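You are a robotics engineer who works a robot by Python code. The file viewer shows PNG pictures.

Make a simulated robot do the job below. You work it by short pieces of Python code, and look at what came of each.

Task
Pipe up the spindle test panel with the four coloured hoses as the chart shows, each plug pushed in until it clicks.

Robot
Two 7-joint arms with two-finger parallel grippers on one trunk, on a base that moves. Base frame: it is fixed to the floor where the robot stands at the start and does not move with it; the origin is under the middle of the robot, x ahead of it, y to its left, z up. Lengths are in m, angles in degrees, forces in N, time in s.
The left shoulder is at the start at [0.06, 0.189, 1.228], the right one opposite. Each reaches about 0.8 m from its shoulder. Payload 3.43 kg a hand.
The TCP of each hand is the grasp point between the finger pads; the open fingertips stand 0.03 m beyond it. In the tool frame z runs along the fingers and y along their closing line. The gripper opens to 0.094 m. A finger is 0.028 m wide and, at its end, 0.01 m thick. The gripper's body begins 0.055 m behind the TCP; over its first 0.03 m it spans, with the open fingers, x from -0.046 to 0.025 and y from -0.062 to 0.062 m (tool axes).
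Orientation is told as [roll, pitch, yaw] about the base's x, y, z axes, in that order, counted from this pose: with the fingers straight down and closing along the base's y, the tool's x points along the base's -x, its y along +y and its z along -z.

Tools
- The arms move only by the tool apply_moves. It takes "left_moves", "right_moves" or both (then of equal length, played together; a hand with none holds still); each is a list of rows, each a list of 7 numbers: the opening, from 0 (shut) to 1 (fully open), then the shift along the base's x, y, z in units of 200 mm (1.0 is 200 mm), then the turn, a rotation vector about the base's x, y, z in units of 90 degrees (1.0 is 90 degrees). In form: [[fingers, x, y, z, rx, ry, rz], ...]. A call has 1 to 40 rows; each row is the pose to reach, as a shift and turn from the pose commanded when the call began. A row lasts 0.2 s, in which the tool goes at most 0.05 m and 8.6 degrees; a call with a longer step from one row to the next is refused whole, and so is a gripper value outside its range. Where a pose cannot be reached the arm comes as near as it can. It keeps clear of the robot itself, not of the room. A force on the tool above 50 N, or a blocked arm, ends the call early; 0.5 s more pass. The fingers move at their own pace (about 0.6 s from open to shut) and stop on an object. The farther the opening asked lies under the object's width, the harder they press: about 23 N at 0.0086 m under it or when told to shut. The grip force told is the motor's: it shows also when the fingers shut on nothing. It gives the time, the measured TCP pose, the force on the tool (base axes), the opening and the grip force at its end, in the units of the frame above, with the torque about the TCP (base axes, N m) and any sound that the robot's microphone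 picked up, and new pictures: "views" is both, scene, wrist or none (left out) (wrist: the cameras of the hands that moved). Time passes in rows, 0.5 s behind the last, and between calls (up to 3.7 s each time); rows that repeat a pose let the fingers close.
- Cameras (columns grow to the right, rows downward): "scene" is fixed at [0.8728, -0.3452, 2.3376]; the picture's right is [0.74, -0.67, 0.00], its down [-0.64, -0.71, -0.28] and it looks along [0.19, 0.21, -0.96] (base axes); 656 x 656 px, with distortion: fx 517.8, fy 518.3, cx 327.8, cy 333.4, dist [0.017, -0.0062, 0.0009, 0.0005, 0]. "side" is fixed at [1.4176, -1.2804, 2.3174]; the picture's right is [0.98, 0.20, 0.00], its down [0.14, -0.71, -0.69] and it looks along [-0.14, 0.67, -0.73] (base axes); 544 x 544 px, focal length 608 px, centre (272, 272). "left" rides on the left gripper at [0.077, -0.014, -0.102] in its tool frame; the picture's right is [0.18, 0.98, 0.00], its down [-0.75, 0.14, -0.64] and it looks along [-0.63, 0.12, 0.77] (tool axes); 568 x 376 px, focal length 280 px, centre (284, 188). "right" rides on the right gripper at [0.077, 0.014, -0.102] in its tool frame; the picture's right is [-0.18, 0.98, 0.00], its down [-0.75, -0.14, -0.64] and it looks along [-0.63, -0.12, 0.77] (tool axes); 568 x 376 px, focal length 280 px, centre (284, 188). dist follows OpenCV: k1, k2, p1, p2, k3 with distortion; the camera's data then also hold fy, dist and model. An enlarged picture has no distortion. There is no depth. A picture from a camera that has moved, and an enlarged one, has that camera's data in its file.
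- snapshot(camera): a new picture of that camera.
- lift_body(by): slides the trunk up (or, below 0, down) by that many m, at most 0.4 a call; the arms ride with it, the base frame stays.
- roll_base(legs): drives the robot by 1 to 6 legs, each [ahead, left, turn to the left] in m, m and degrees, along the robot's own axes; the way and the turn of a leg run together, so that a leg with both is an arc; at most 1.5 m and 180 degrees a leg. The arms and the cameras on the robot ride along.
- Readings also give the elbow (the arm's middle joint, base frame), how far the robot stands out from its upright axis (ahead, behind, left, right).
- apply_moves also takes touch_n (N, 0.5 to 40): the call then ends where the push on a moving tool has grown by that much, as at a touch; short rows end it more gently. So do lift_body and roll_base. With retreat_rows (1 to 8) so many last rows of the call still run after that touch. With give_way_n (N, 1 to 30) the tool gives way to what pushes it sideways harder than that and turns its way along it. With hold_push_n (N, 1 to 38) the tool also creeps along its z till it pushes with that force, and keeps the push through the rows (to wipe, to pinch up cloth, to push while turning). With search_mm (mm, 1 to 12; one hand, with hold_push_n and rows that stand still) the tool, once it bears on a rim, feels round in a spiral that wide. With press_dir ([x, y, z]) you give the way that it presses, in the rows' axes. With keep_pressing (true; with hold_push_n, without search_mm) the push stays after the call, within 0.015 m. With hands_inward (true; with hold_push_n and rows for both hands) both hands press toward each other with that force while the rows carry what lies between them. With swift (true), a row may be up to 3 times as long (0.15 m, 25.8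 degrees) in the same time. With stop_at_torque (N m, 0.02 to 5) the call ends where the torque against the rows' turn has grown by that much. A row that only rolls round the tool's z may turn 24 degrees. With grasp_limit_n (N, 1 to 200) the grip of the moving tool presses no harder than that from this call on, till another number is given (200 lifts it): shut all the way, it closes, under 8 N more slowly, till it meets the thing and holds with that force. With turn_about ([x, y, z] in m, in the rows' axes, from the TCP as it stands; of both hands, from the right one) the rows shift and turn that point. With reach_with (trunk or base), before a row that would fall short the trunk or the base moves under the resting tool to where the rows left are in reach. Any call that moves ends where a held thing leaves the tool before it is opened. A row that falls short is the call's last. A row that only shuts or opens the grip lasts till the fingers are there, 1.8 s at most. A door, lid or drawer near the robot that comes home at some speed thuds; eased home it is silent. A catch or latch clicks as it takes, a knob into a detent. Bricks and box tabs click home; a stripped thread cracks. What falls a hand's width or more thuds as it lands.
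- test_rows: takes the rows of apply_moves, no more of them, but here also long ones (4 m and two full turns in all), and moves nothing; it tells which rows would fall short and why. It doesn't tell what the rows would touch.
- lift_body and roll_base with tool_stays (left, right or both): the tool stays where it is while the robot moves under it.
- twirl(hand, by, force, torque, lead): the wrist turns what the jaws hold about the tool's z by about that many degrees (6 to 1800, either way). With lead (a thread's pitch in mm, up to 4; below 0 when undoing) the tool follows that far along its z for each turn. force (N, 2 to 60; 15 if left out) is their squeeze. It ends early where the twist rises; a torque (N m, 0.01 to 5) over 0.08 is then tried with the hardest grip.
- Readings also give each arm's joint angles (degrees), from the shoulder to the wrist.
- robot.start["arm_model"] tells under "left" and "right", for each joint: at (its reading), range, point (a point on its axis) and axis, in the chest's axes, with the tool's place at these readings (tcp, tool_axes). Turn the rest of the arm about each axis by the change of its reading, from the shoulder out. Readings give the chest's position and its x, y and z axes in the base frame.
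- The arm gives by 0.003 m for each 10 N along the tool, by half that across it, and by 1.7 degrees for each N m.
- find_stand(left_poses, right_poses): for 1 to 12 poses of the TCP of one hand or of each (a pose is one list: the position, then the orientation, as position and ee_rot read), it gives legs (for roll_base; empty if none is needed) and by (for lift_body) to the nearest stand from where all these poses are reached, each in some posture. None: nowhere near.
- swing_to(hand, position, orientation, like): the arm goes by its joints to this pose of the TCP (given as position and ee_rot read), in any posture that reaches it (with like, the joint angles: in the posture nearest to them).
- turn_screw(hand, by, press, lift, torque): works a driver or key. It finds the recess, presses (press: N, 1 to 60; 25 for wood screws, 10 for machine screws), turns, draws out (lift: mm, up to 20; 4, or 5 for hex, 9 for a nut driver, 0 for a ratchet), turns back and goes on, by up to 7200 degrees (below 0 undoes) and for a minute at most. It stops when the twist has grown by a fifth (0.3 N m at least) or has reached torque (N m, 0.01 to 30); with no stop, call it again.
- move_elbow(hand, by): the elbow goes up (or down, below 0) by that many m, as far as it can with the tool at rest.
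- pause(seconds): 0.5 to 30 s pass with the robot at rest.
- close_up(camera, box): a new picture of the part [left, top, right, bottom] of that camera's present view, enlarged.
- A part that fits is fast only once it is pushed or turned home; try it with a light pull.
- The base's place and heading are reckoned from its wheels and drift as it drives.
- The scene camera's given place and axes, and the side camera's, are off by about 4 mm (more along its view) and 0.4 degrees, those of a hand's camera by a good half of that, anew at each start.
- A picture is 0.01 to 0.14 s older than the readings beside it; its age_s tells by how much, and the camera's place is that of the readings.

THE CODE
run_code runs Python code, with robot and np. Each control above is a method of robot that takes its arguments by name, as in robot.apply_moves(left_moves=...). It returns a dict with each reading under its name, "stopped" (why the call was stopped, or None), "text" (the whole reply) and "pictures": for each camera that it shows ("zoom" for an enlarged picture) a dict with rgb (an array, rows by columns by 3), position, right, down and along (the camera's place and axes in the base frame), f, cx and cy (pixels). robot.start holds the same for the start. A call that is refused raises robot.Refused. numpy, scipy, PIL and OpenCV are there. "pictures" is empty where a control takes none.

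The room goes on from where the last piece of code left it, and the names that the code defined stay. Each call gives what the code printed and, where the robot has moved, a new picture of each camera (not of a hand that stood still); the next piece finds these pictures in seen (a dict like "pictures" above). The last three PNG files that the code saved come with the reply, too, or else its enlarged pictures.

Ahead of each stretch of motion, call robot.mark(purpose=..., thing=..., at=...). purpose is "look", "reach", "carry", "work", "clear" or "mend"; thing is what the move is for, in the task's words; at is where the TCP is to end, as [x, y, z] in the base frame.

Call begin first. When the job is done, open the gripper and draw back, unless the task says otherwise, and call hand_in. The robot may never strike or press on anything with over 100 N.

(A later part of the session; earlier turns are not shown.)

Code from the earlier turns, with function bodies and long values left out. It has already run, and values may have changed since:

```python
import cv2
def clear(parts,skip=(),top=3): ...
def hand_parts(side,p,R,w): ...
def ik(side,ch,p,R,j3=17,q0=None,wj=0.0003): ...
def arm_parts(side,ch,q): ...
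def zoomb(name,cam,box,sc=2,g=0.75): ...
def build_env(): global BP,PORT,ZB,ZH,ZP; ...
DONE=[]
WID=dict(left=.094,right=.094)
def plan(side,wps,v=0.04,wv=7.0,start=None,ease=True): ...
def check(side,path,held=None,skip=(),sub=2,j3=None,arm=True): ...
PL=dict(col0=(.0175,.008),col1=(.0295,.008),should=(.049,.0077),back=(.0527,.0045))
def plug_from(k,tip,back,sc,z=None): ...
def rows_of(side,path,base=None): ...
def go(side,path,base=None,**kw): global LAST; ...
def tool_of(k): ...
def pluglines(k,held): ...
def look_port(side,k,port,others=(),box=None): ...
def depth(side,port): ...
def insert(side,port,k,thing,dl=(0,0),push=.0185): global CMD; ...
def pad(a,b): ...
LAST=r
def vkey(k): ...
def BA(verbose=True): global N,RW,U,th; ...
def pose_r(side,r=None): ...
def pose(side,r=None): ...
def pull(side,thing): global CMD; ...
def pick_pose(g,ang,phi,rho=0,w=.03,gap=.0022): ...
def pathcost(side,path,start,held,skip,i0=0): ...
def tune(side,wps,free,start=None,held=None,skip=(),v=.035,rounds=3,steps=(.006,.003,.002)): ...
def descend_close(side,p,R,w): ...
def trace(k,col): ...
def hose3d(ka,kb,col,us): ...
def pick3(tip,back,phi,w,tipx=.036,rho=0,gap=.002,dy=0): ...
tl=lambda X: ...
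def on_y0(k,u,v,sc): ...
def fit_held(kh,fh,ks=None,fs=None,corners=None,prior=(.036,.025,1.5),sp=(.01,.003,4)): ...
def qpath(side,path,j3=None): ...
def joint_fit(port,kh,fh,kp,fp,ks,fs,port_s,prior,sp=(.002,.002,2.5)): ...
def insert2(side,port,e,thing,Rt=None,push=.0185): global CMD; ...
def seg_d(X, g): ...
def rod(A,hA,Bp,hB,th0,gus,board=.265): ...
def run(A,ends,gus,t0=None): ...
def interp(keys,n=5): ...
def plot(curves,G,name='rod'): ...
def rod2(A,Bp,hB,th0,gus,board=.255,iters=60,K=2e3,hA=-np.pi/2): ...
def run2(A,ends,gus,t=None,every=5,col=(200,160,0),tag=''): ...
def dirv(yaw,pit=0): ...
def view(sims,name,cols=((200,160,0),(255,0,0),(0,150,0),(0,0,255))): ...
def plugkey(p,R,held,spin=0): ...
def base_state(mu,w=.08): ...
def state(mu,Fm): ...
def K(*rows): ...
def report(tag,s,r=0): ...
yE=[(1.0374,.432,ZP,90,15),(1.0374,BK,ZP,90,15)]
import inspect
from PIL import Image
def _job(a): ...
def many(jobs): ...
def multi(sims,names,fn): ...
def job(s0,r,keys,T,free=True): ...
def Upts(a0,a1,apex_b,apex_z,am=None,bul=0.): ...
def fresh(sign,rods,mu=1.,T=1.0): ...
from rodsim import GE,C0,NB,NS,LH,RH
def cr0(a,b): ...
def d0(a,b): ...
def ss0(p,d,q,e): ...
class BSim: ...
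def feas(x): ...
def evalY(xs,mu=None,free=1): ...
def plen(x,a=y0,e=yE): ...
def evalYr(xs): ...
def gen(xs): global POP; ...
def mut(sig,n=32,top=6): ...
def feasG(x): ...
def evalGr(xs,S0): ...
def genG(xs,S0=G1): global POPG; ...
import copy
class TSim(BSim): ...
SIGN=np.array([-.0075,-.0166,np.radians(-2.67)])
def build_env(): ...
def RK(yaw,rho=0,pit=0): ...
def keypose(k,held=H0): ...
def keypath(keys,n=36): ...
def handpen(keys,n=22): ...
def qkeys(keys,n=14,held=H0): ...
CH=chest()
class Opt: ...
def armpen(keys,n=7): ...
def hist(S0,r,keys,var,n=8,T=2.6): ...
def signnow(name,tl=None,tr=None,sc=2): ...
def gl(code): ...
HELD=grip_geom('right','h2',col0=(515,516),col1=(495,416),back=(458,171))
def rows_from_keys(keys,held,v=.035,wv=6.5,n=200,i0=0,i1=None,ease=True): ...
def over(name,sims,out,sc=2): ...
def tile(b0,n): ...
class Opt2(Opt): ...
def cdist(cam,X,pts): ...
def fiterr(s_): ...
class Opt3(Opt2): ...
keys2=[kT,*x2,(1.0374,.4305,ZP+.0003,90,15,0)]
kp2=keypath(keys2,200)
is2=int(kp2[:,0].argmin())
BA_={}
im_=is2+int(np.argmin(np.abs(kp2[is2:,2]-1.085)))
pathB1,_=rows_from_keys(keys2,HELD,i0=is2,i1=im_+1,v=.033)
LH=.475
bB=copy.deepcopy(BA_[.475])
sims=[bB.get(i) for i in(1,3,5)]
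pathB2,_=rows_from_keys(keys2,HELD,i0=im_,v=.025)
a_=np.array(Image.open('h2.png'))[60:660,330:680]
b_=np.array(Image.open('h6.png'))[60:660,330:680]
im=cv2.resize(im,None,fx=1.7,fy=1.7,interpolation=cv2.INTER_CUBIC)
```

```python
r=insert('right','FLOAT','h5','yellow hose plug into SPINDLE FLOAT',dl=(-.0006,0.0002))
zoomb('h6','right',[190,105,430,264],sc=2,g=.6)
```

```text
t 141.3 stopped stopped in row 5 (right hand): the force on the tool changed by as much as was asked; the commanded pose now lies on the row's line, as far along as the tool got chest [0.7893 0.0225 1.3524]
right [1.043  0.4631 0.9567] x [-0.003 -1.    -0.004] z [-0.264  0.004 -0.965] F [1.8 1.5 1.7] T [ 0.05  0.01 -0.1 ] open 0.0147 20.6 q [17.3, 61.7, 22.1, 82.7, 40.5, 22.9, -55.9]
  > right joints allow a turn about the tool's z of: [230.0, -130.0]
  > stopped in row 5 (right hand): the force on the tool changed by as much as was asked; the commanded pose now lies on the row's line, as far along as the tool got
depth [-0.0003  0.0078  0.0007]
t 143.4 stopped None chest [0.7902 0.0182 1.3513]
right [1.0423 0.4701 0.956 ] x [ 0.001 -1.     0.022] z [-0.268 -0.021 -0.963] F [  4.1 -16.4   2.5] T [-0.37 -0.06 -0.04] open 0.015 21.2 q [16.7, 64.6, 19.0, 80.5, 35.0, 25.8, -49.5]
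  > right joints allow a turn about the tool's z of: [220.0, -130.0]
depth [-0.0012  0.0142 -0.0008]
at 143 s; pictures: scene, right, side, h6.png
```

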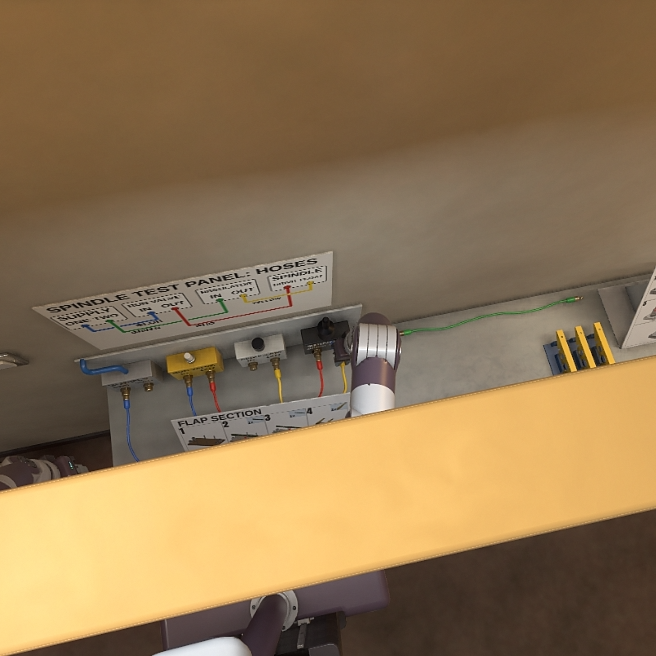

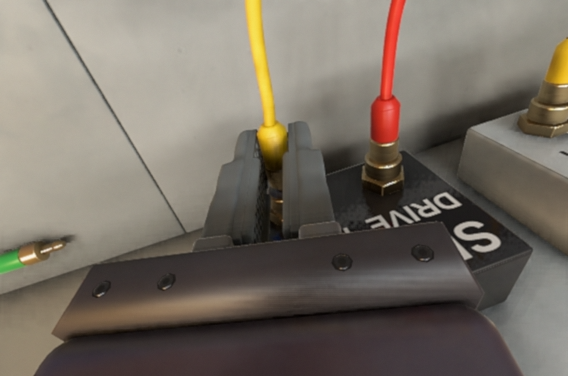

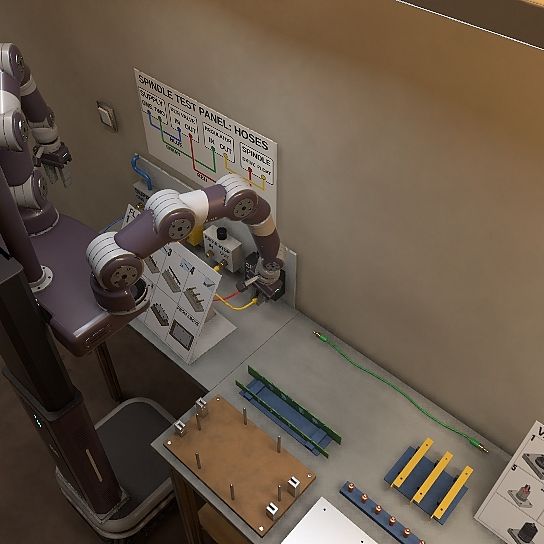

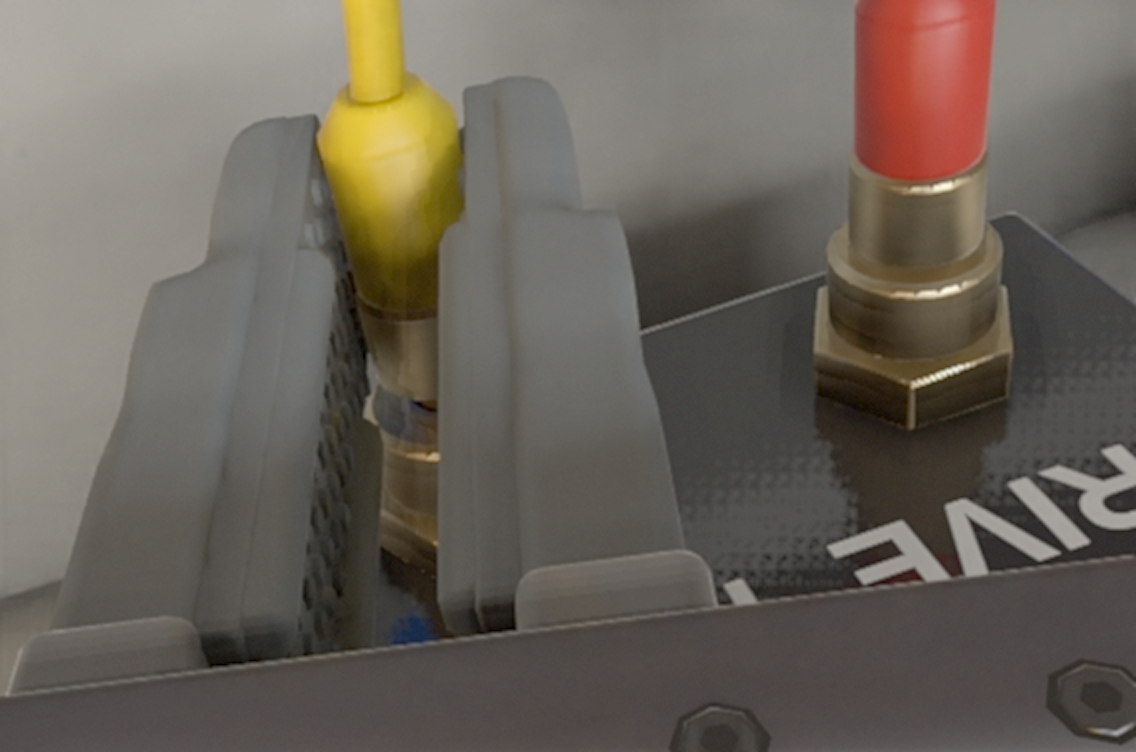

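```python
Pc,Rc_=CMD;ext=.0065
r=go('right',[(Pc+[0,ext*(i+1)/4,0],Rc_,0) for i in range(4)],CMD,touch_n=9);print(depth('right','FLOAT'))
zoomb('h6','right',[190,105,430,264],sc=2,g=.6)
```

```text
t 144.6 stopped None chest [0.7901 0.0184 1.3513]
right [1.043  0.4779 0.9549] x [ 0.003 -1.     0.022] z [-0.267 -0.022 -0.963] F [  3.9 -16.9   0.3] T [-0.37 -0.09  0.  ] open 0.0149 21.4 q [16.4, 65.7, 17.9, 79.2, 33.5, 26.9, -47.6]
  > right joints allow a turn about the tool's z of: [220.0, -130.0]
  > heard: snap
[-0.0007  0.0219 -0.0019]
at 145 s; pictures: scene, right, side, h6.png
```

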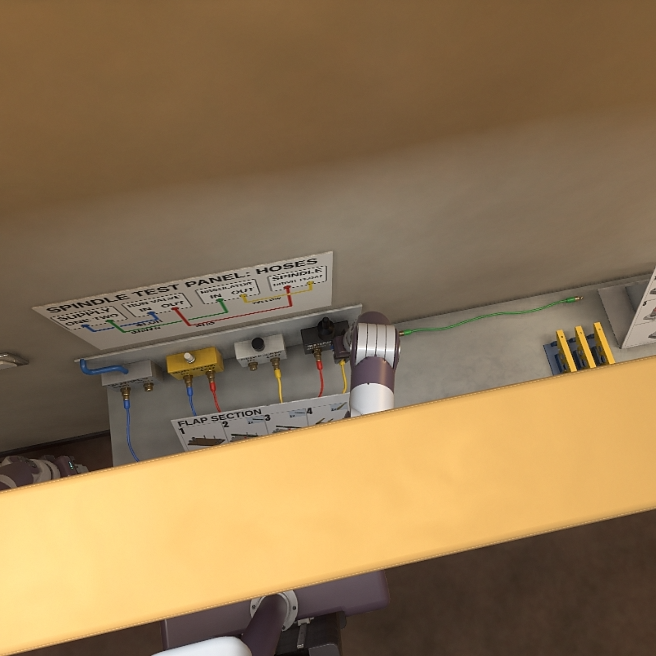

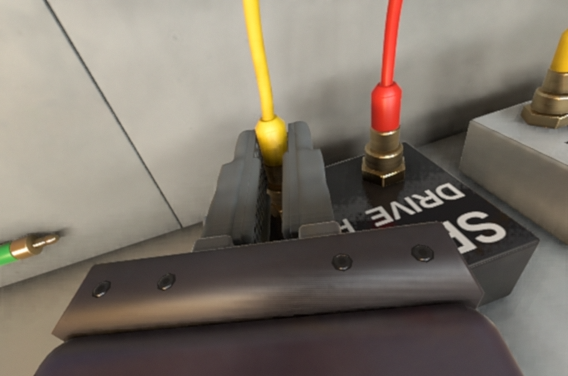

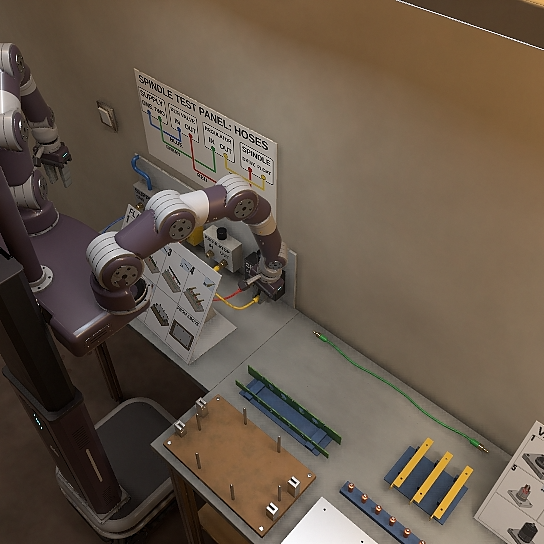

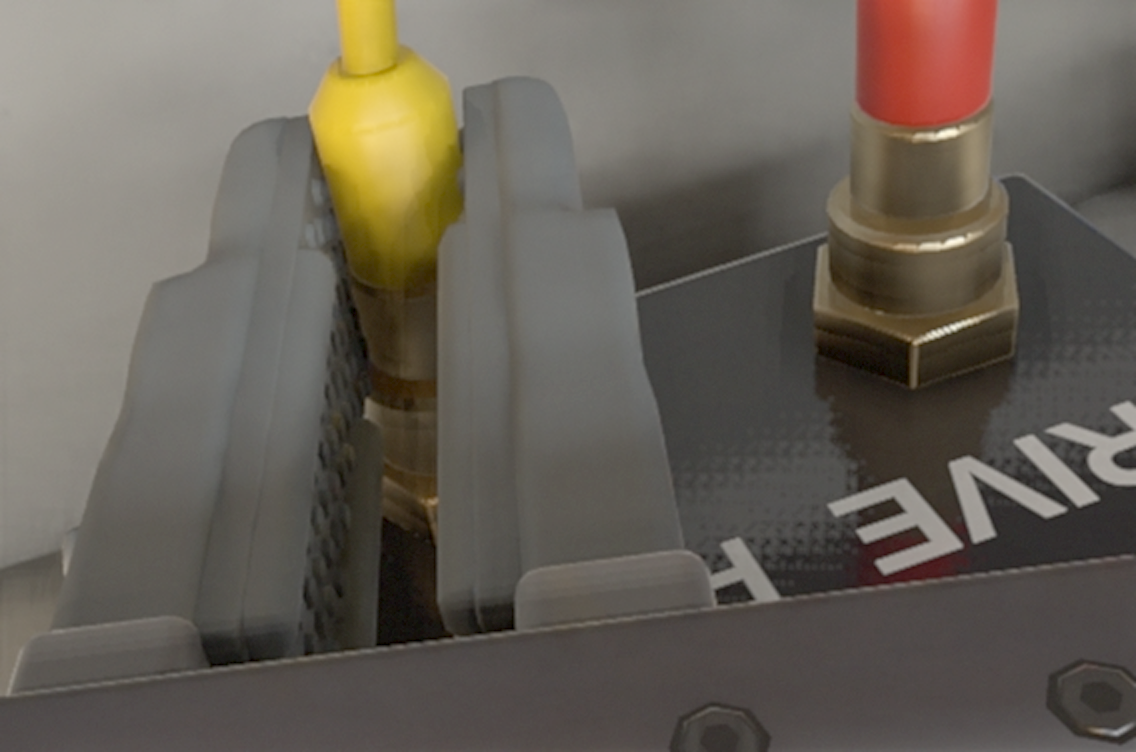

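```python
r=pull('right','yellow hose plug in SPINDLE FLOAT (light pull check)')
DONE.append('FLOAT');build_env()
zoomb('h6','right',[190,105,430,264],sc=2,g=.6);zoomb('sg1','scene',[160,340,380,460],sc=2);zoomb('g1','scene',[385,305,445,365],sc=1.5)
```

```text
t 145.9 stopped None chest [0.7908 0.0253 1.3508]
right [1.0429 0.4769 0.9545] x [ 0.002 -1.    -0.002] z [-0.264  0.001 -0.964] F [-2.   9.4 -4.3] T [-0.03 -0.01 -0.01] open 0.0149 21.2 q [16.8, 63.4, 20.3, 80.7, 37.8, 24.4, -52.7]
  > left_mean force: [-0.16, 0.25, -0.06]
  > right_mean force: [2.63, 7.2, -3.57]
  > right joints allow a turn about the tool's z of: [220.0, -130.0]
moved [-0.0001 -0.0011 -0.0004] mean F [-1.4  7.5 -3.6]
at 146 s; pictures: scene, left, side, h6.png, sg1.png, g1.png
```

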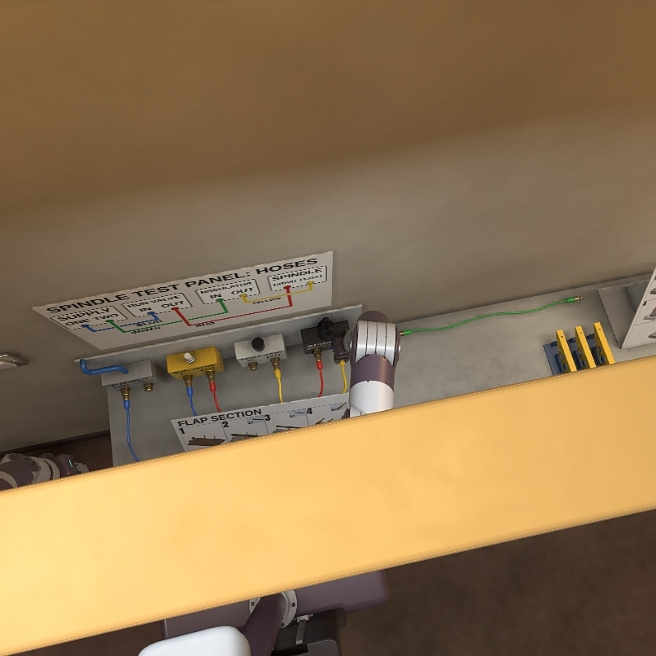

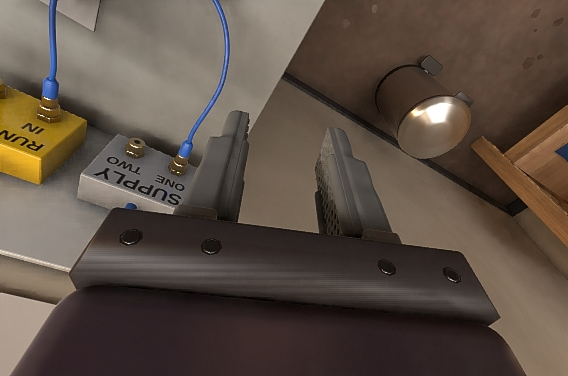

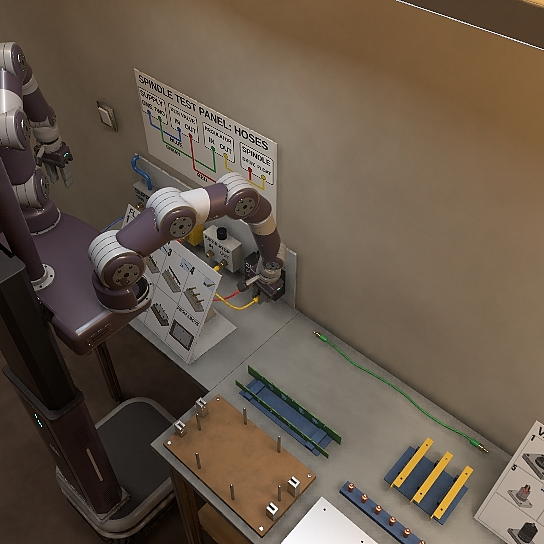

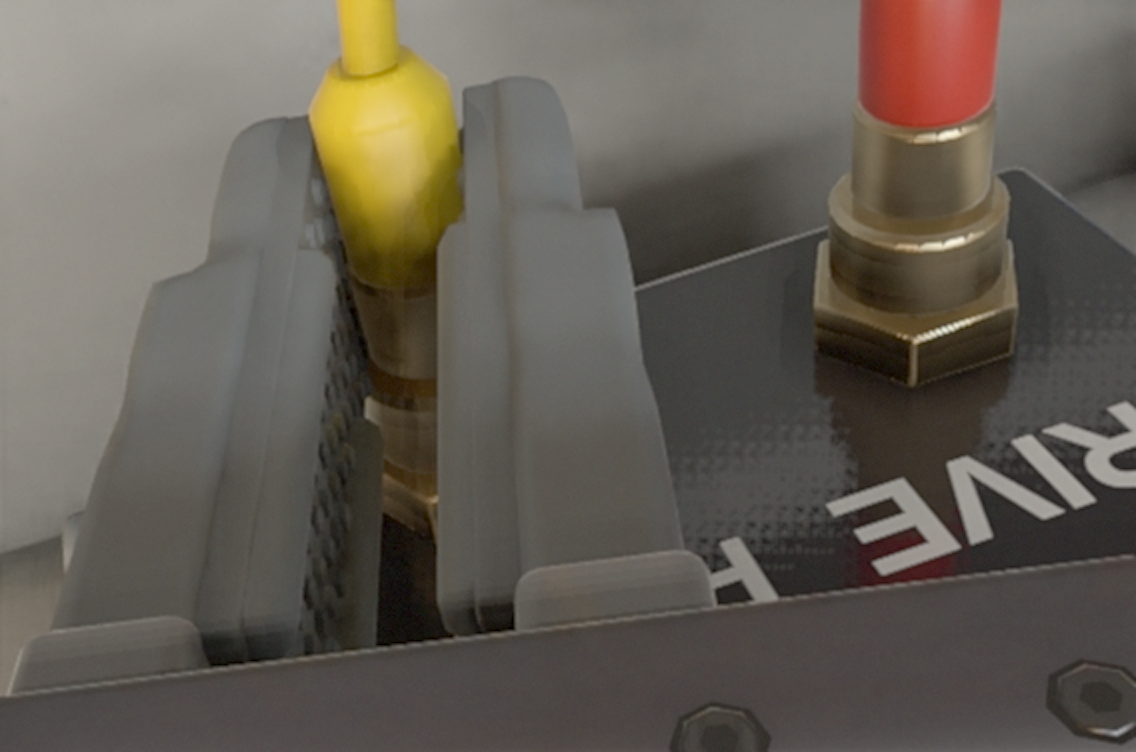

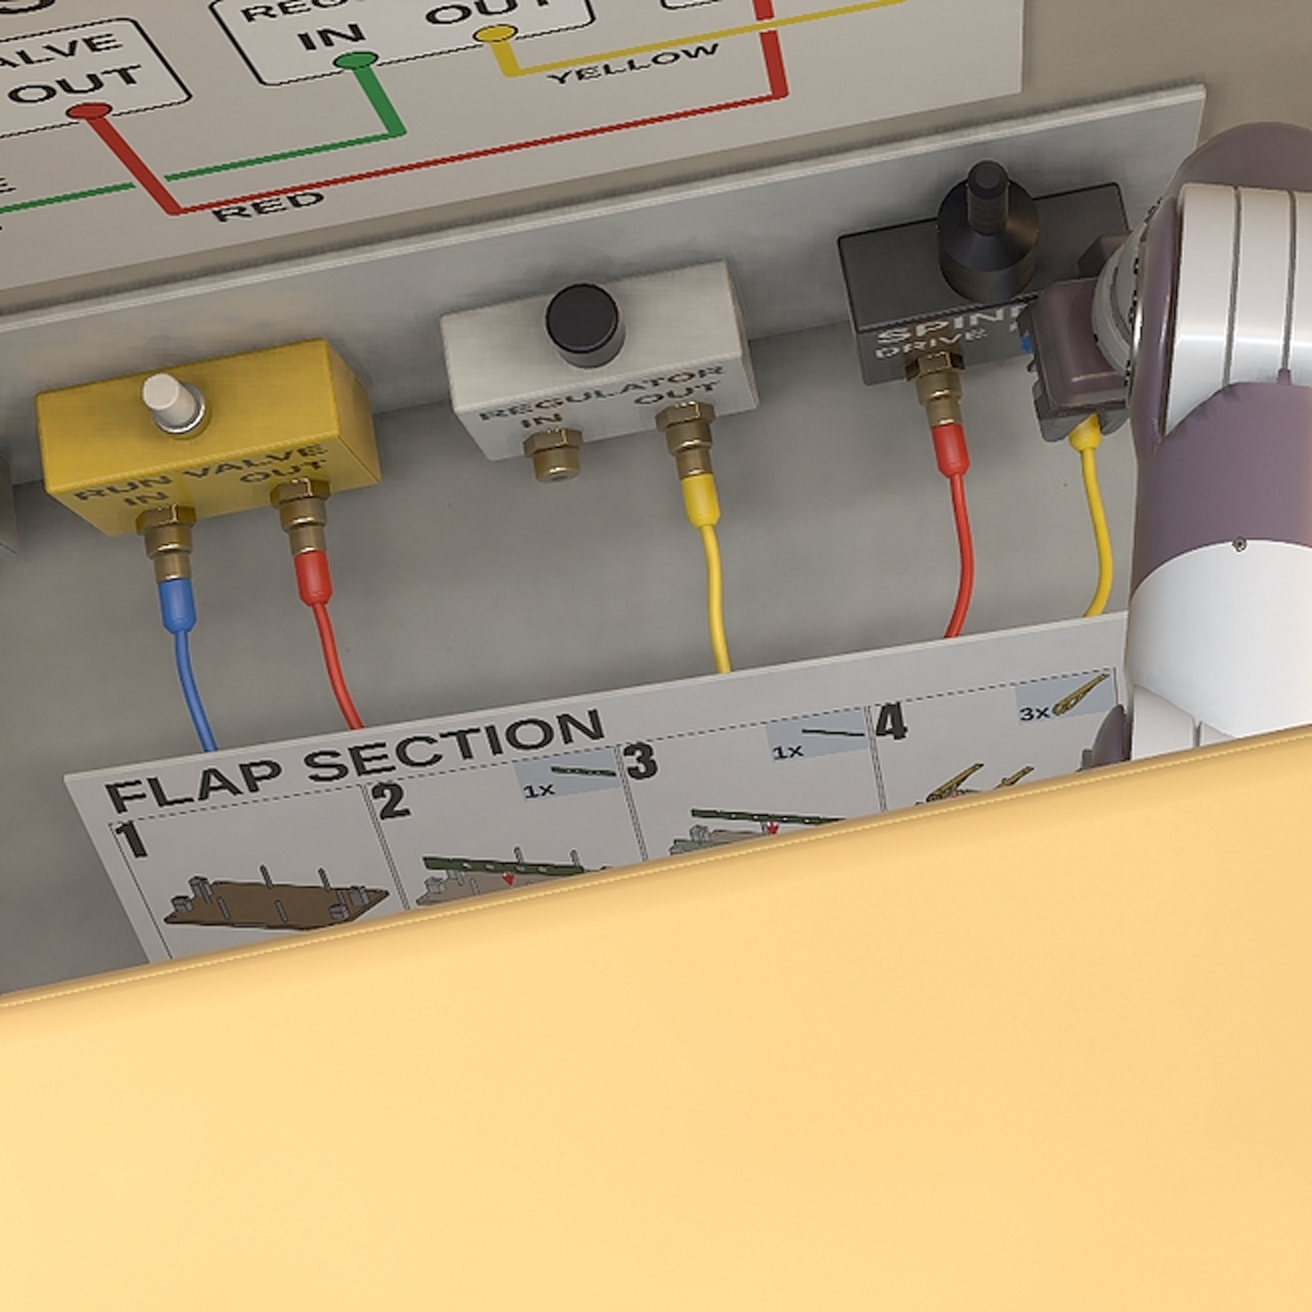

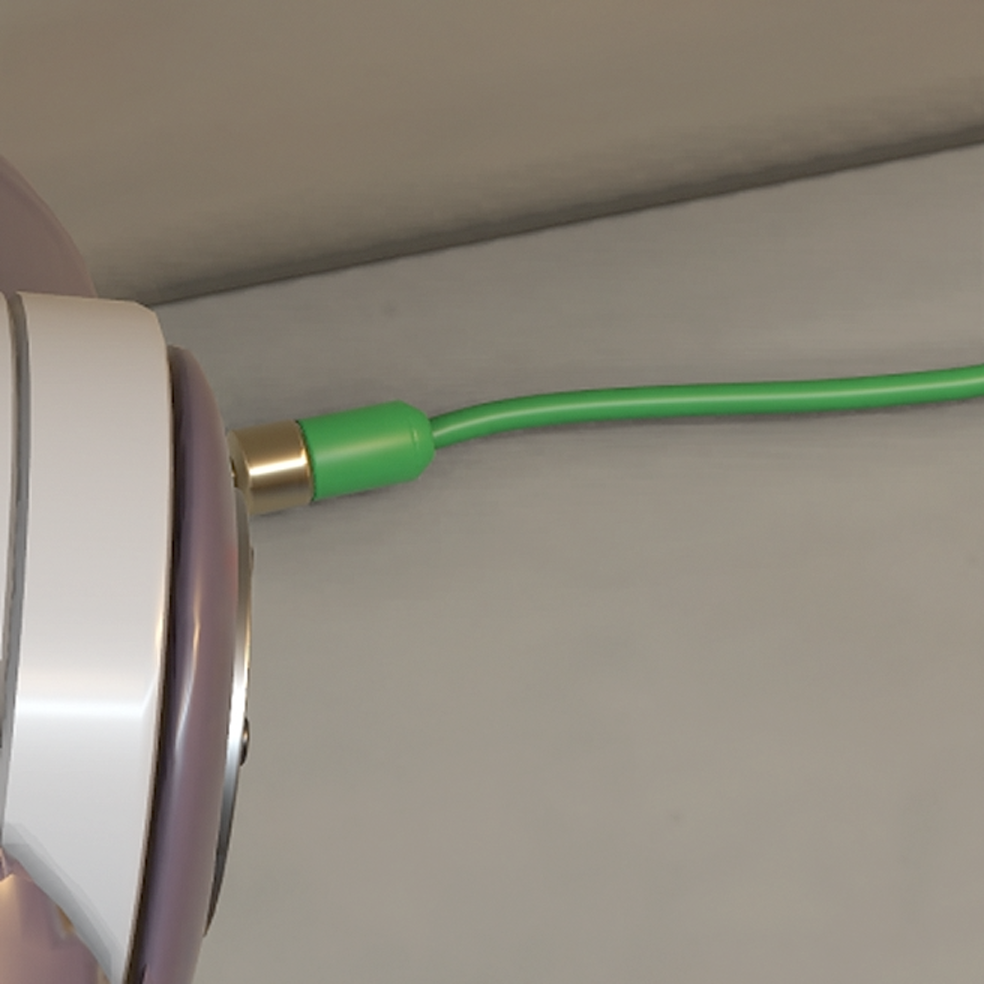

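```python
import textwrap
src=textwrap.dedent(inspect.getsource(TSim.run))
src=src.replace("def run(s,T,r=None,keysets=None,dt=4e-4):","def run2_(s,T,r=None,keysets=None,dt=4e-4,end=1,fe=None,Wp=.12):")
src=src.replace("N=300*np.maximum(ZBs+RH-X[2],0)\n","""rad_=np.full(X.shape[2:],RH)
        if fe is not None:rad_[fe,-2:]=.008;F[2,:,fe,-1]-=Wp*1.3;F[2,:,fe,-2]+=Wp*.3
        if R>2:
            for a0_ in(.616,.678,.858,.9755,1.0374):
                k0=np.clip(np.abs(X[0,:,2,1:-2]+X[0,:,2,2:-1]-2*a0_).argmin(1)+1,1,NS);u_,_,dv=ss0(X[:,bi,2,k0],e[:,bi,2,k0],np.array([[a0_],[.455],[ZP]]),np.array([[0],[.055],[0]]));dl=np.sqrt(d0(dv,dv));Nc=500*np.maximum(.0115-dl,0)
                if Nc.any():
                    vv=V[:,bi,2,k0];vv=vv-dv/dl*d0(vv,dv/dl);fc=Nc*dv/dl-.6*Nc*vv/np.sqrt(d0(vv,vv)+.05**2);F[:,bi,2,k0]+=fc*(1-u_);F[:,bi,2,k0+1]+=fc*u_
        F[1]-=300*np.maximum(X[1]-.56,0)
        N=300*np.maximum(ZBs+rad_-X[2],0)
""")
src=src.replace("V+=dt*(F/m-6*V);V[...,:2]=0;V[...,-2:]=0","""V+=dt*(F/m-6*V);V[...,:2]=0;Vf=V[:,:,fe,-2:].copy() if fe is not None else 0;V[...,-2:]=0
        if fe is not None:V[:,:,fe,-2:]=Vf;s.Th[:,fe]=0""")
src=src.replace("y=ys[it+1];V[:,:,r,-2]=(y[:3]-X[:,:,r,-2])/dt;V[:,:,r,-1]=(y[:3]+DS*y[3:6]-X[:,:,r,-1])/dt;","y=ys[it+1];i0_,i1_=(-2,-1) if end else(1,0);V[:,:,r,i0_]=(y[:3]-X[:,:,r,i0_])/dt;V[:,:,r,i1_]=(y[:3]+DS*y[3:6]-X[:,:,r,i1_])/dt;")
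exec(src);TSim.run2=run2_
LH=.478;DS=LH/NS
bY=copy.deepcopy(BA_[.475]);bY.sign[:]=SIGN[:,None];bY.free[:]=0;bY.run(2.,0,[K(*map(tuple,kp2[is2::3]),*yE)]*bY.B);bY.run(.4);bY.free[:]=1;bY.rep('now')
zoomb('sd1','side',[150,190,350,390],sc=2);sims=[bY.get(i) for i in(1,3,5)];over('sd1',sims,'sd1o');over('sg1',sims,'sg1o')
print(sims[0].X[0].round(3).tolist())
```

```text
now
  mu 1.0 ms 0.6 Fmax 0.4 gj 1.7 | c [ -8. -17.] rot -2.7 tilt 0.0 max 0.0 Mt/Mr 0.17 F [ 0.3  -0.19 -0.24] Fz 0.17
  mu 0.8 ms 0.95 Fmax 0.38 gj 1.7 | c [ -8. -17.] rot -2.7 tilt 0.0 max 0.0 Mt/Mr 0.48 F [ 0.27 -0.22 -0.27] Fz 0.16
  mu 1.3 ms 0.8 Fmax 0.38 gj 1.3 | c [ -8. -17.] rot -2.7 tilt 0.0 max 0.0 Mt/Mr -0.22 F [ 0.36 -0.13 -0.18] Fz 0.23
  mu 1.0 ms 0.5 Fmax 0.38 gj 1.2 | c [ -8. -17.] rot -2.7 tilt 0.0 max 0.0 Mt/Mr -0.02 F [ 0.32 -0.17 -0.2 ] Fz 0.22
  mu 2.0 ms 0.8 Fmax 0.4 gj 1.0 | c [ -8. -17.] rot -2.7 tilt 0.0 max 0.0 Mt/Mr -0.24 F [ 0.33 -0.09 -0.11] Fz 0.19
  mu 0.8 ms 0.8 Fmax 0.45 gj 1.4 | c [ -8. -17.] rot -2.7 tilt 0.0 max 0.0 Mt/Mr 0.15 F [ 0.3  -0.2  -0.26] Fz 0.2
[[0.858, 0.475, 0.933], [0.858, 0.455, 0.933], [0.856, 0.435, 0.933], [0.853, 0.416, 0.934], [0.849, 0.396, 0.936], [0.845, 0.377, 0.939], [0.843, 0.358, 0.945], [0.844, 0.34, 0.954], [0.848, 0.325, 0.966], [0.855, 0.313, 0.98], [0.866, 0.306, 0.995], [0.879, 0.304, 1.01], [0.895, 0.306, 1.022], [0.912, 0.313, 1.03], [0.93, 0.321, 1.034], [0.948, 0.329, 1.033], [0.965, 0.338, 1.027], [0.981, 0.346, 1.018], [0.994, 0.354, 1.006], [1.006, 0.363, 0.993], [1.016, 0.374, 0.98], [1.024, 0.386, 0.966], [1.03, 0.4, 0.954], [1.034, 0.417, 0.943], [1.037, 0.435, 0.936], [1.037, 0.455, 0.933], [1.037, 0.475, 0.933]]
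at 146 s; pictures: sd1.png, sd1o.png, sg1o.png
```

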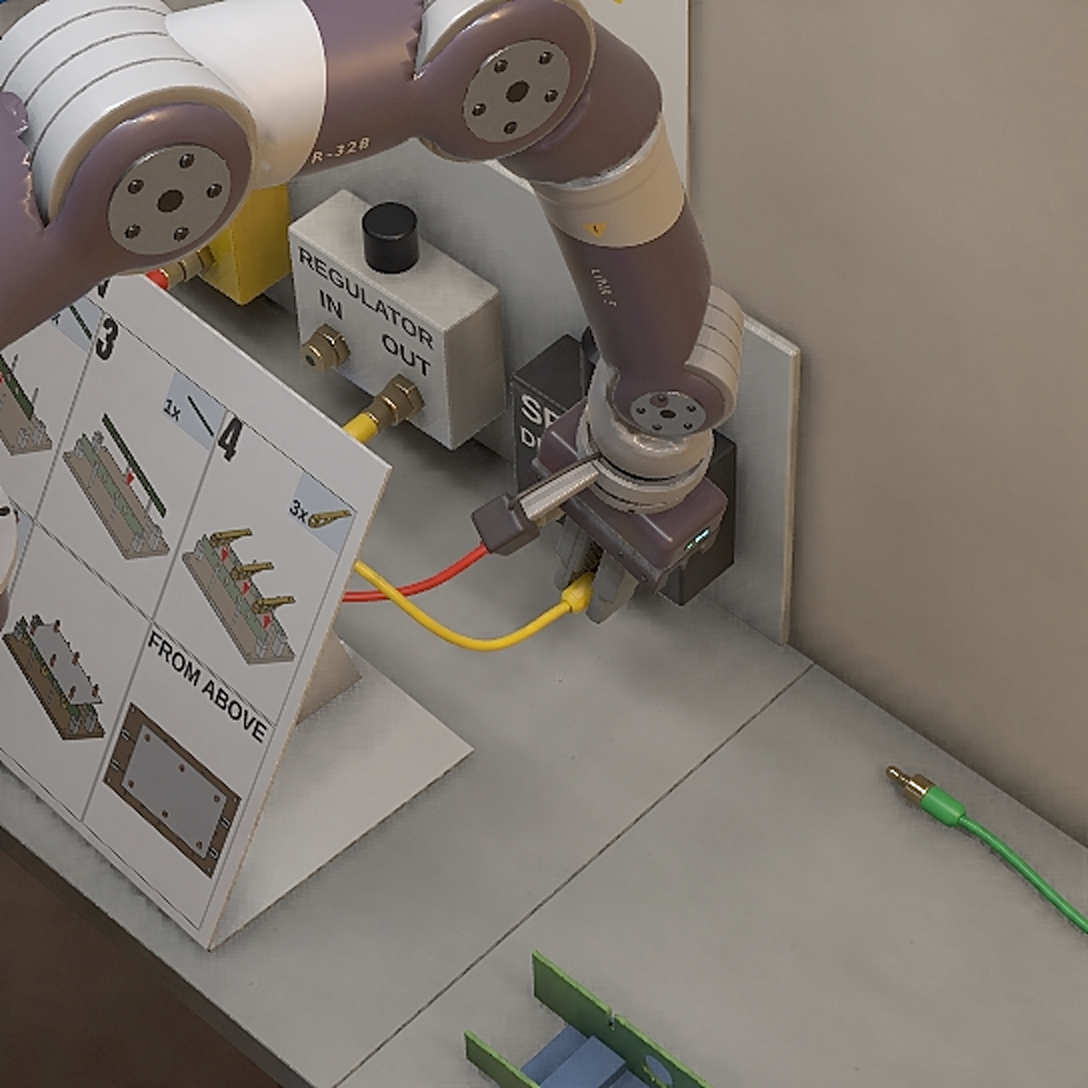

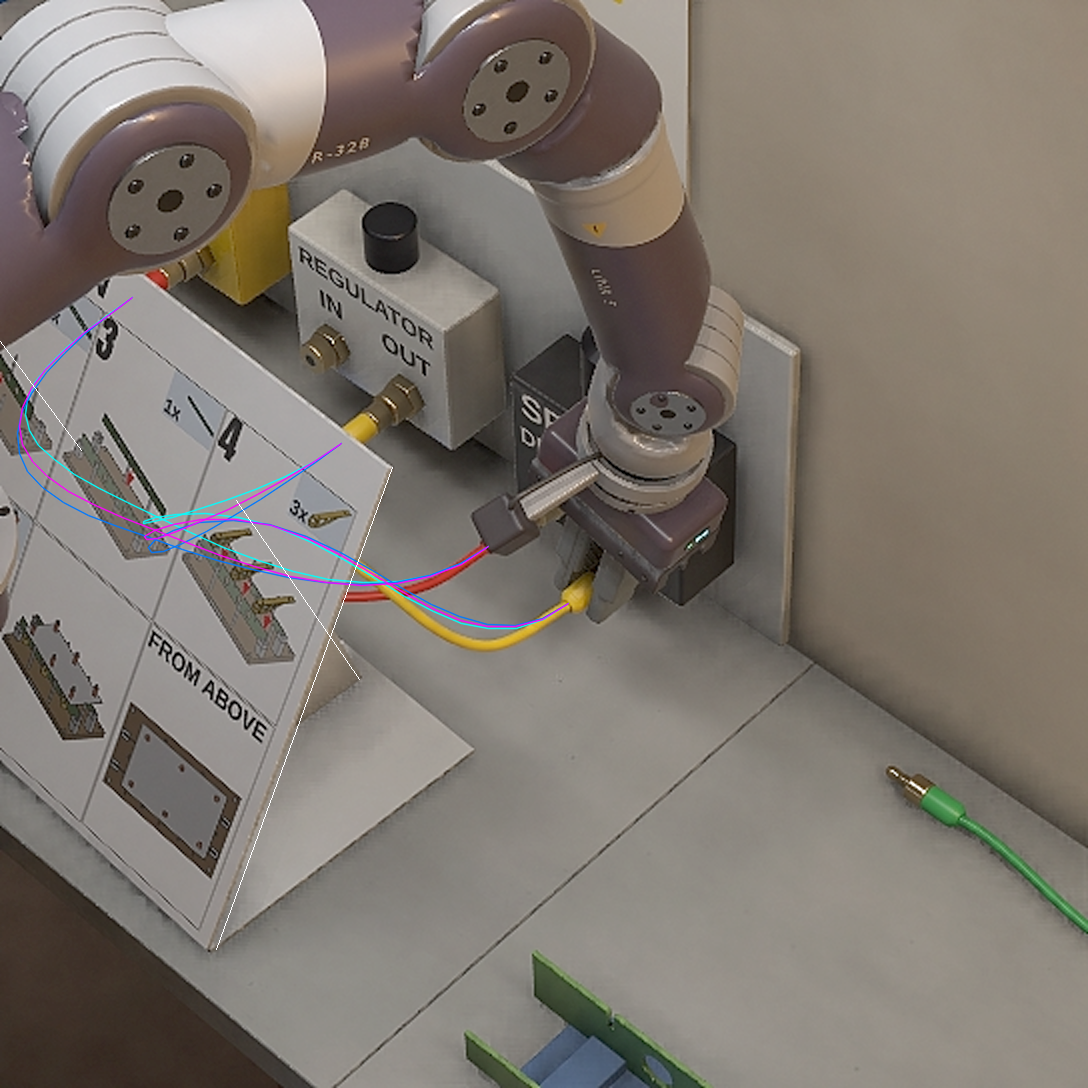

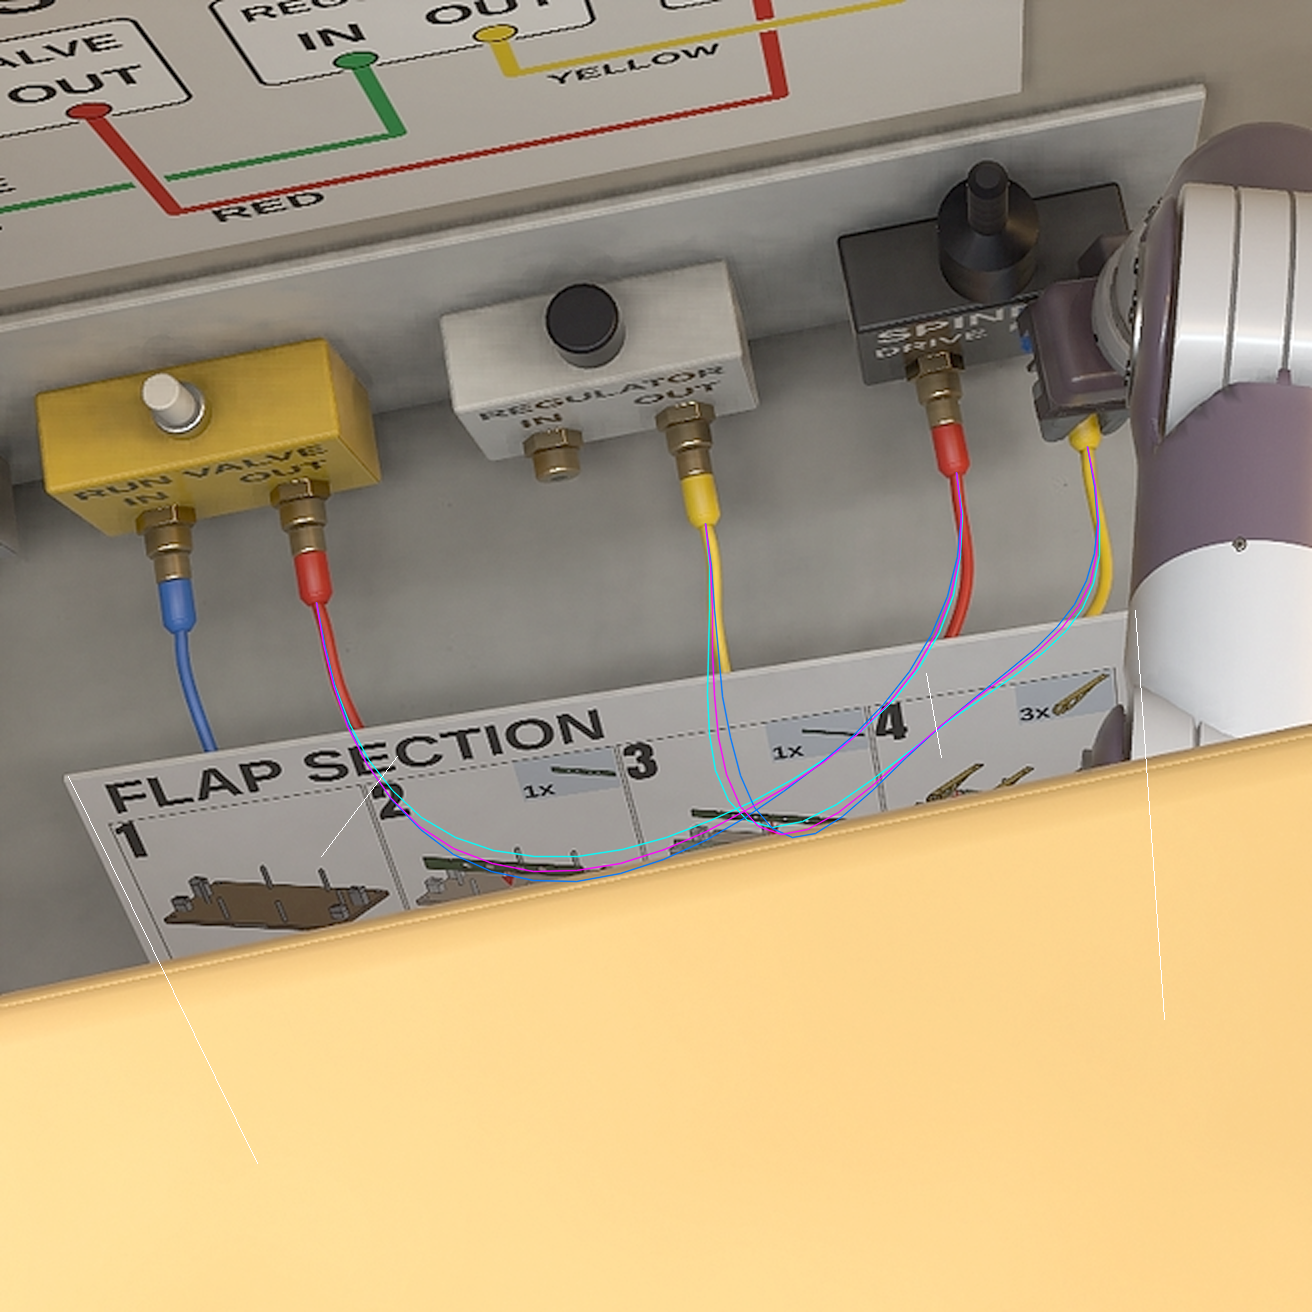

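```python
gL,angL=np.array([1.2098+.036,.5272+.001,ZH]),180.5
zoomb('g2','side',[300,320,350,370],sc=1.5)
q=np.array(LAST['right_joint angles'])
for rho in(0,-3,-5,-7,-9,-12):
    for db,w in((0,.026),(.004,.034),(.008,.042),(.014,.056)):
        p,R,zg=pick_pose(gL-[0,db,0],angL,0,rho,w,gap=.0018)
        cl=clear(hand_parts('right',p,R,w),skip=('bench2','bench'),top=3)
        qq,e=ik('right',CH,p,R,10,q);ap,_=arm_parts('right',CH,qq)
        print(rho,db,'zg',round(zg,4),cl,clear(ap,top=1),qq.round()[4:],round(e,4))
```

```text
0 0 zg 0.0238 [(-11.9, 'body', 'wall'), (-1.1, 'flange', 'wall'), (1.0, 'neck', 'wall')] [(-8.1, 'wrist', 'wall')] [   0.   45. -122.] 0.0
0 0.004 zg 0.0238 [(-7.9, 'body', 'wall'), (2.9, 'flange', 'wall'), (5.0, 'neck', 'wall')] [(-4.1, 'wrist', 'wall')] [   0.   43. -122.] 0.0
0 0.008 zg 0.0238 [(-3.9, 'body', 'wall'), (6.9, 'flange', 'wall'), (7.7, 'fing', 'wall')] [(-0.2, 'wrist', 'wall')] [   0.   41. -122.] 0.0
0 0.014 zg 0.0238 [(2.1, 'body', 'wall'), (6.7, 'fing', 'wall'), (12.9, 'flange', 'wall')] [(5.7, 'wrist', 'wall')] [   0.   39. -122.] 0.0
-3 0 zg 0.0249 [(-7.7, 'body', 'wall'), (5.5, 'flange', 'wall'), (9.0, 'fing', 'wall')] [(3.3, 'wrist', 'wall')] [   3.   38. -124.] 0.0
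-3 0.004 zg 0.0251 [(-3.7, 'body', 'wall'), (9.0, 'fing', 'wall'), (9.5, 'flange', 'wall')] [(7.3, 'wrist', 'wall')] [   3.   36. -125.] 0.0
-3 0.008 zg 0.0253 [(0.4, 'body', 'wall'), (9.0, 'fing', 'wall'), (13.5, 'flange', 'wall')] [(11.2, 'wrist', 'wall')] [   3.   35. -125.] 0.0
-3 0.014 zg 0.0257 [(6.4, 'body', 'wall'), (8.1, 'fing', 'wall'), (19.5, 'flange', 'wall')] [(17.2, 'wrist', 'wall')] [   3.   33. -126.] 0.0
-5 0 zg 0.0256 [(-4.7, 'body', 'wall'), (10.0, 'fing', 'wall'), (10.0, 'flange', 'wall')] [(11.0, 'wrist', 'wall')] [   5.   33. -127.] 0.0
-5 0.004 zg 0.026 [(-0.7, 'body', 'wall'), (10.1, 'fing', 'wall'), (14.0, 'flange', 'wall')] [(14.9, 'wrist', 'wall')] [   5.   32. -127.] 0.0
-5 0.008 zg 0.0263 [(3.4, 'body', 'wall'), (10.1, 'fing', 'wall'), (18.0, 'flange', 'wall')] [(18.9, 'wrist', 'wall')] [   5.   31. -128.] 0.0
-5 0.014 zg 0.0269 [(9.2, 'fing', 'wall'), (9.4, 'body', 'wall'), (24.1, 'flange', 'wall')] [(24.8, 'wrist', 'wall')] [   6.   29. -129.] 0.0
-7 0 zg 0.0263 [(-1.7, 'body', 'wall'), (11.1, 'fing', 'wall'), (14.5, 'flange', 'wall')] [(18.7, 'wrist', 'wall')] [   8.   30. -130.] 0.0
-7 0.004 zg 0.0268 [(2.4, 'body', 'wall'), (11.2, 'fing', 'wall'), (18.6, 'flange', 'wall')] [(22.7, 'wrist', 'wall')] [   8.   28. -131.] 0.0
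-7 0.008 zg 0.0273 [(6.5, 'body', 'wall'), (11.3, 'fing', 'wall'), (22.7, 'flange', 'wall')] [(26.6, 'wrist', 'wall')] [   9.   27. -131.] 0.0
-7 0.014 zg 0.0282 [(10.4, 'fing', 'wall'), (12.6, 'body', 'wall'), (28.8, 'flange', 'wall')] [(32.7, 'wrist', 'wall')] [   9.   26. -132.] 0.0
-9 0 zg 0.027 [(1.5, 'body', 'wall'), (12.2, 'fing', 'wall'), (19.2, 'flange', 'wall')] [(26.4, 'wrist', 'wall')] [  12.   26. -134.] 0.0
-9 0.004 zg 0.0277 [(5.6, 'body', 'wall'), (12.4, 'fing', 'wall'), (23.3, 'flange', 'wall')] [(30.5, 'wrist', 'wall')] [  12.   25. -135.] 0.0
-9 0.008 zg 0.0283 [(9.7, 'body', 'wall'), (12.5, 'fing', 'wall'), (27.4, 'flange', 'wall')] [(34.5, 'wrist', 'wall')] [  13.   24. -136.] 0.0
-9 0.014 zg 0.0294 [(11.8, 'fing', 'wall'), (15.9, 'body', 'wall'), (33.6, 'flange', 'wall')] [(55.9, 'fore', 'wall')] [  14.   23. -137.] 0.0
-12 0 zg 0.0281 [(6.4, 'body', 'wall'), (12.8, 'fing', 'wall'), (26.3, 'flange', 'wall')] [(38.6, 'wrist', 'wall')] [  19.   21. -142.] 0.0
-12 0.004 zg 0.029 [(10.6, 'body', 'wall'), (13.1, 'fing', 'wall'), (30.5, 'flange', 'wall')] [(57.7, 'fore', 'wall')] [  20.   20. -143.] 0.0
-12 0.008 zg 0.0298 [(13.3, 'fing', 'wall'), (14.8, 'body', 'wall'), (34.7, 'flange', 'wall')] [(61.7, 'fore', 'wall')] [  21.   19. -145.] 0.0
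-12 0.014 zg 0.0313 [(12.8, 'fing', 'wall'), (21.1, 'body', 'wall'), (41.0, 'flange', 'wall')] [(67.7, 'fore', 'wall')] [  23.   18. -147.] 0.0
at 146 s; pictures: g2.png
```

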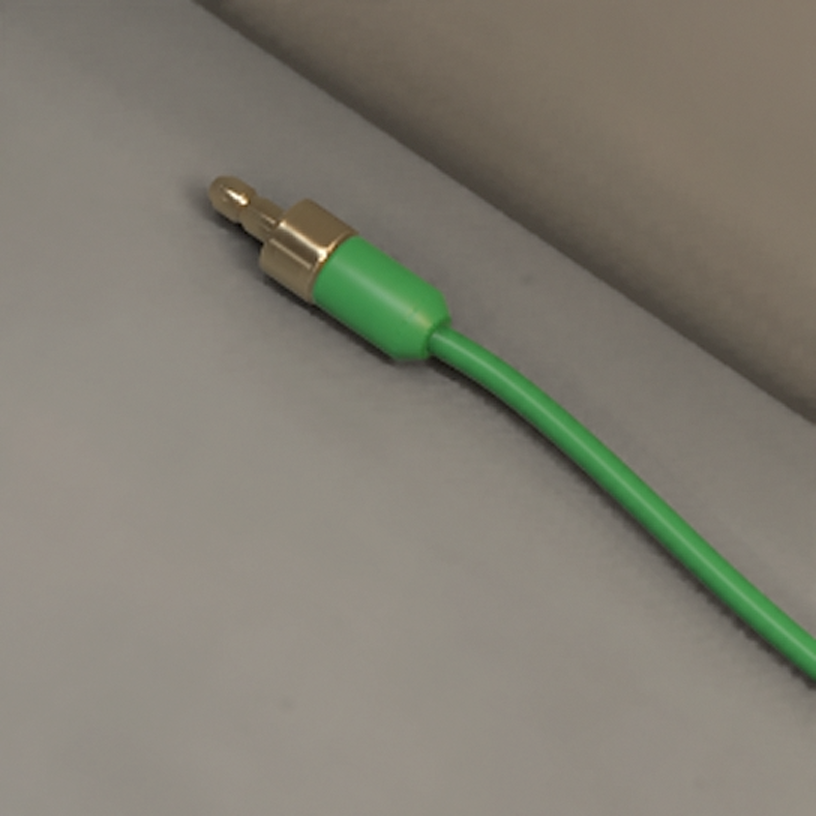

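```python
plug_from('g2',(215,185),(440,338),1.5)
pg,Rg,zg=pick_pose(gL-[0,.015,0],angL,0,-3.5,.058,gap=.002);print(pg,zg)
p0,Rs0=pose('right');up=-Rs0[:,2];WID['right']=.03
wps=[(p0+up*.02+[0,-.003,0],Rs0,.03),([1.085,.466,.987],RK(98,12),.03),([1.16,.47,.98],RK(130,3),.045),([1.225,.492,.958],RK(170,-3),.058),(pg+[0,-.004,.04],Rg,.058)]
rest=plan('right',wps,start=(p0,Rs0),v=.03,wv=7.5);path=[(p0,Rs0,.022),(p0,Rs0,.03)]+rest
check('right',path,skip=(('fing','plug_FLOAT'),('fing','port_FLOAT')));qpath('right',path);WID['right']=0
print([clear(hand_parts('right',p,R,w),top=1) for p,R,w in path[2:]])
tx=robot.test_rows(right_moves=rows_of('right',path,CMD))['text'];print(tx)
```

```text
tip [1.2099 0.5267 0.8663] back [1.2625 0.5271 0.8663] L 0.0526 dir -179.6 grip [1.2448 0.5269 0.8663]
[1.2458 0.5116 0.8925] 0.02625180482323083
17 rows; end q [  33.   75.   20.   50.    4.   32. -126.] gamma 56 [(8.7, 0, 'box', 'blk_spi'), (9.7, 0, 'body', 'blk_spi'), (10.2, 0, 'body', 'spindle'), (11.6, 0, 'fing', 'hex_FLOAT'), (12.1, 16, 'body', 'wall'), (12.4, 16, 'fing', 'wall'), (16.6, 0, 'box', 'spindle'), (19.6, 0, 'fing', 'blk_spi')]
[[37, 25, -52], [37, 25, -52], [37, 25, -52], [30, 26, -51], [21, 27, -52], [15, 27, -54], [10, 27, -57], [6, 26, -62], [3, 25, -68], [2, 25, -75], [1, 24, -82], [0, 24, -90], [1, 24, -99], [2, 25, -108], [3, 27, -118], [4, 30, -124], [4, 32, -126]]
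[[(4.4, 'fing', 'port_FLOAT')], [(18.4, 'fing', 'port_FLOAT')], [(29.9, 'fing', 'plug_FLOAT')], [(41.0, 'box', 'panel')], [(43.0, 'box', 'wall')], [(43.1, 'box', 'wall')], [(41.3, 'body', 'wall')], [(38.4, 'body', 'wall')], [(35.8, 'body', 'wall')], [(32.8, 'body', 'wall')], [(29.4, 'body', 'wall')], [(25.9, 'body', 'wall')], [(21.4, 'body', 'wall')], [(15.3, 'body', 'wall')], [(12.1, 'body', 'wall')]]
every row is in reach
at 146 s; pictures: scene, side
```

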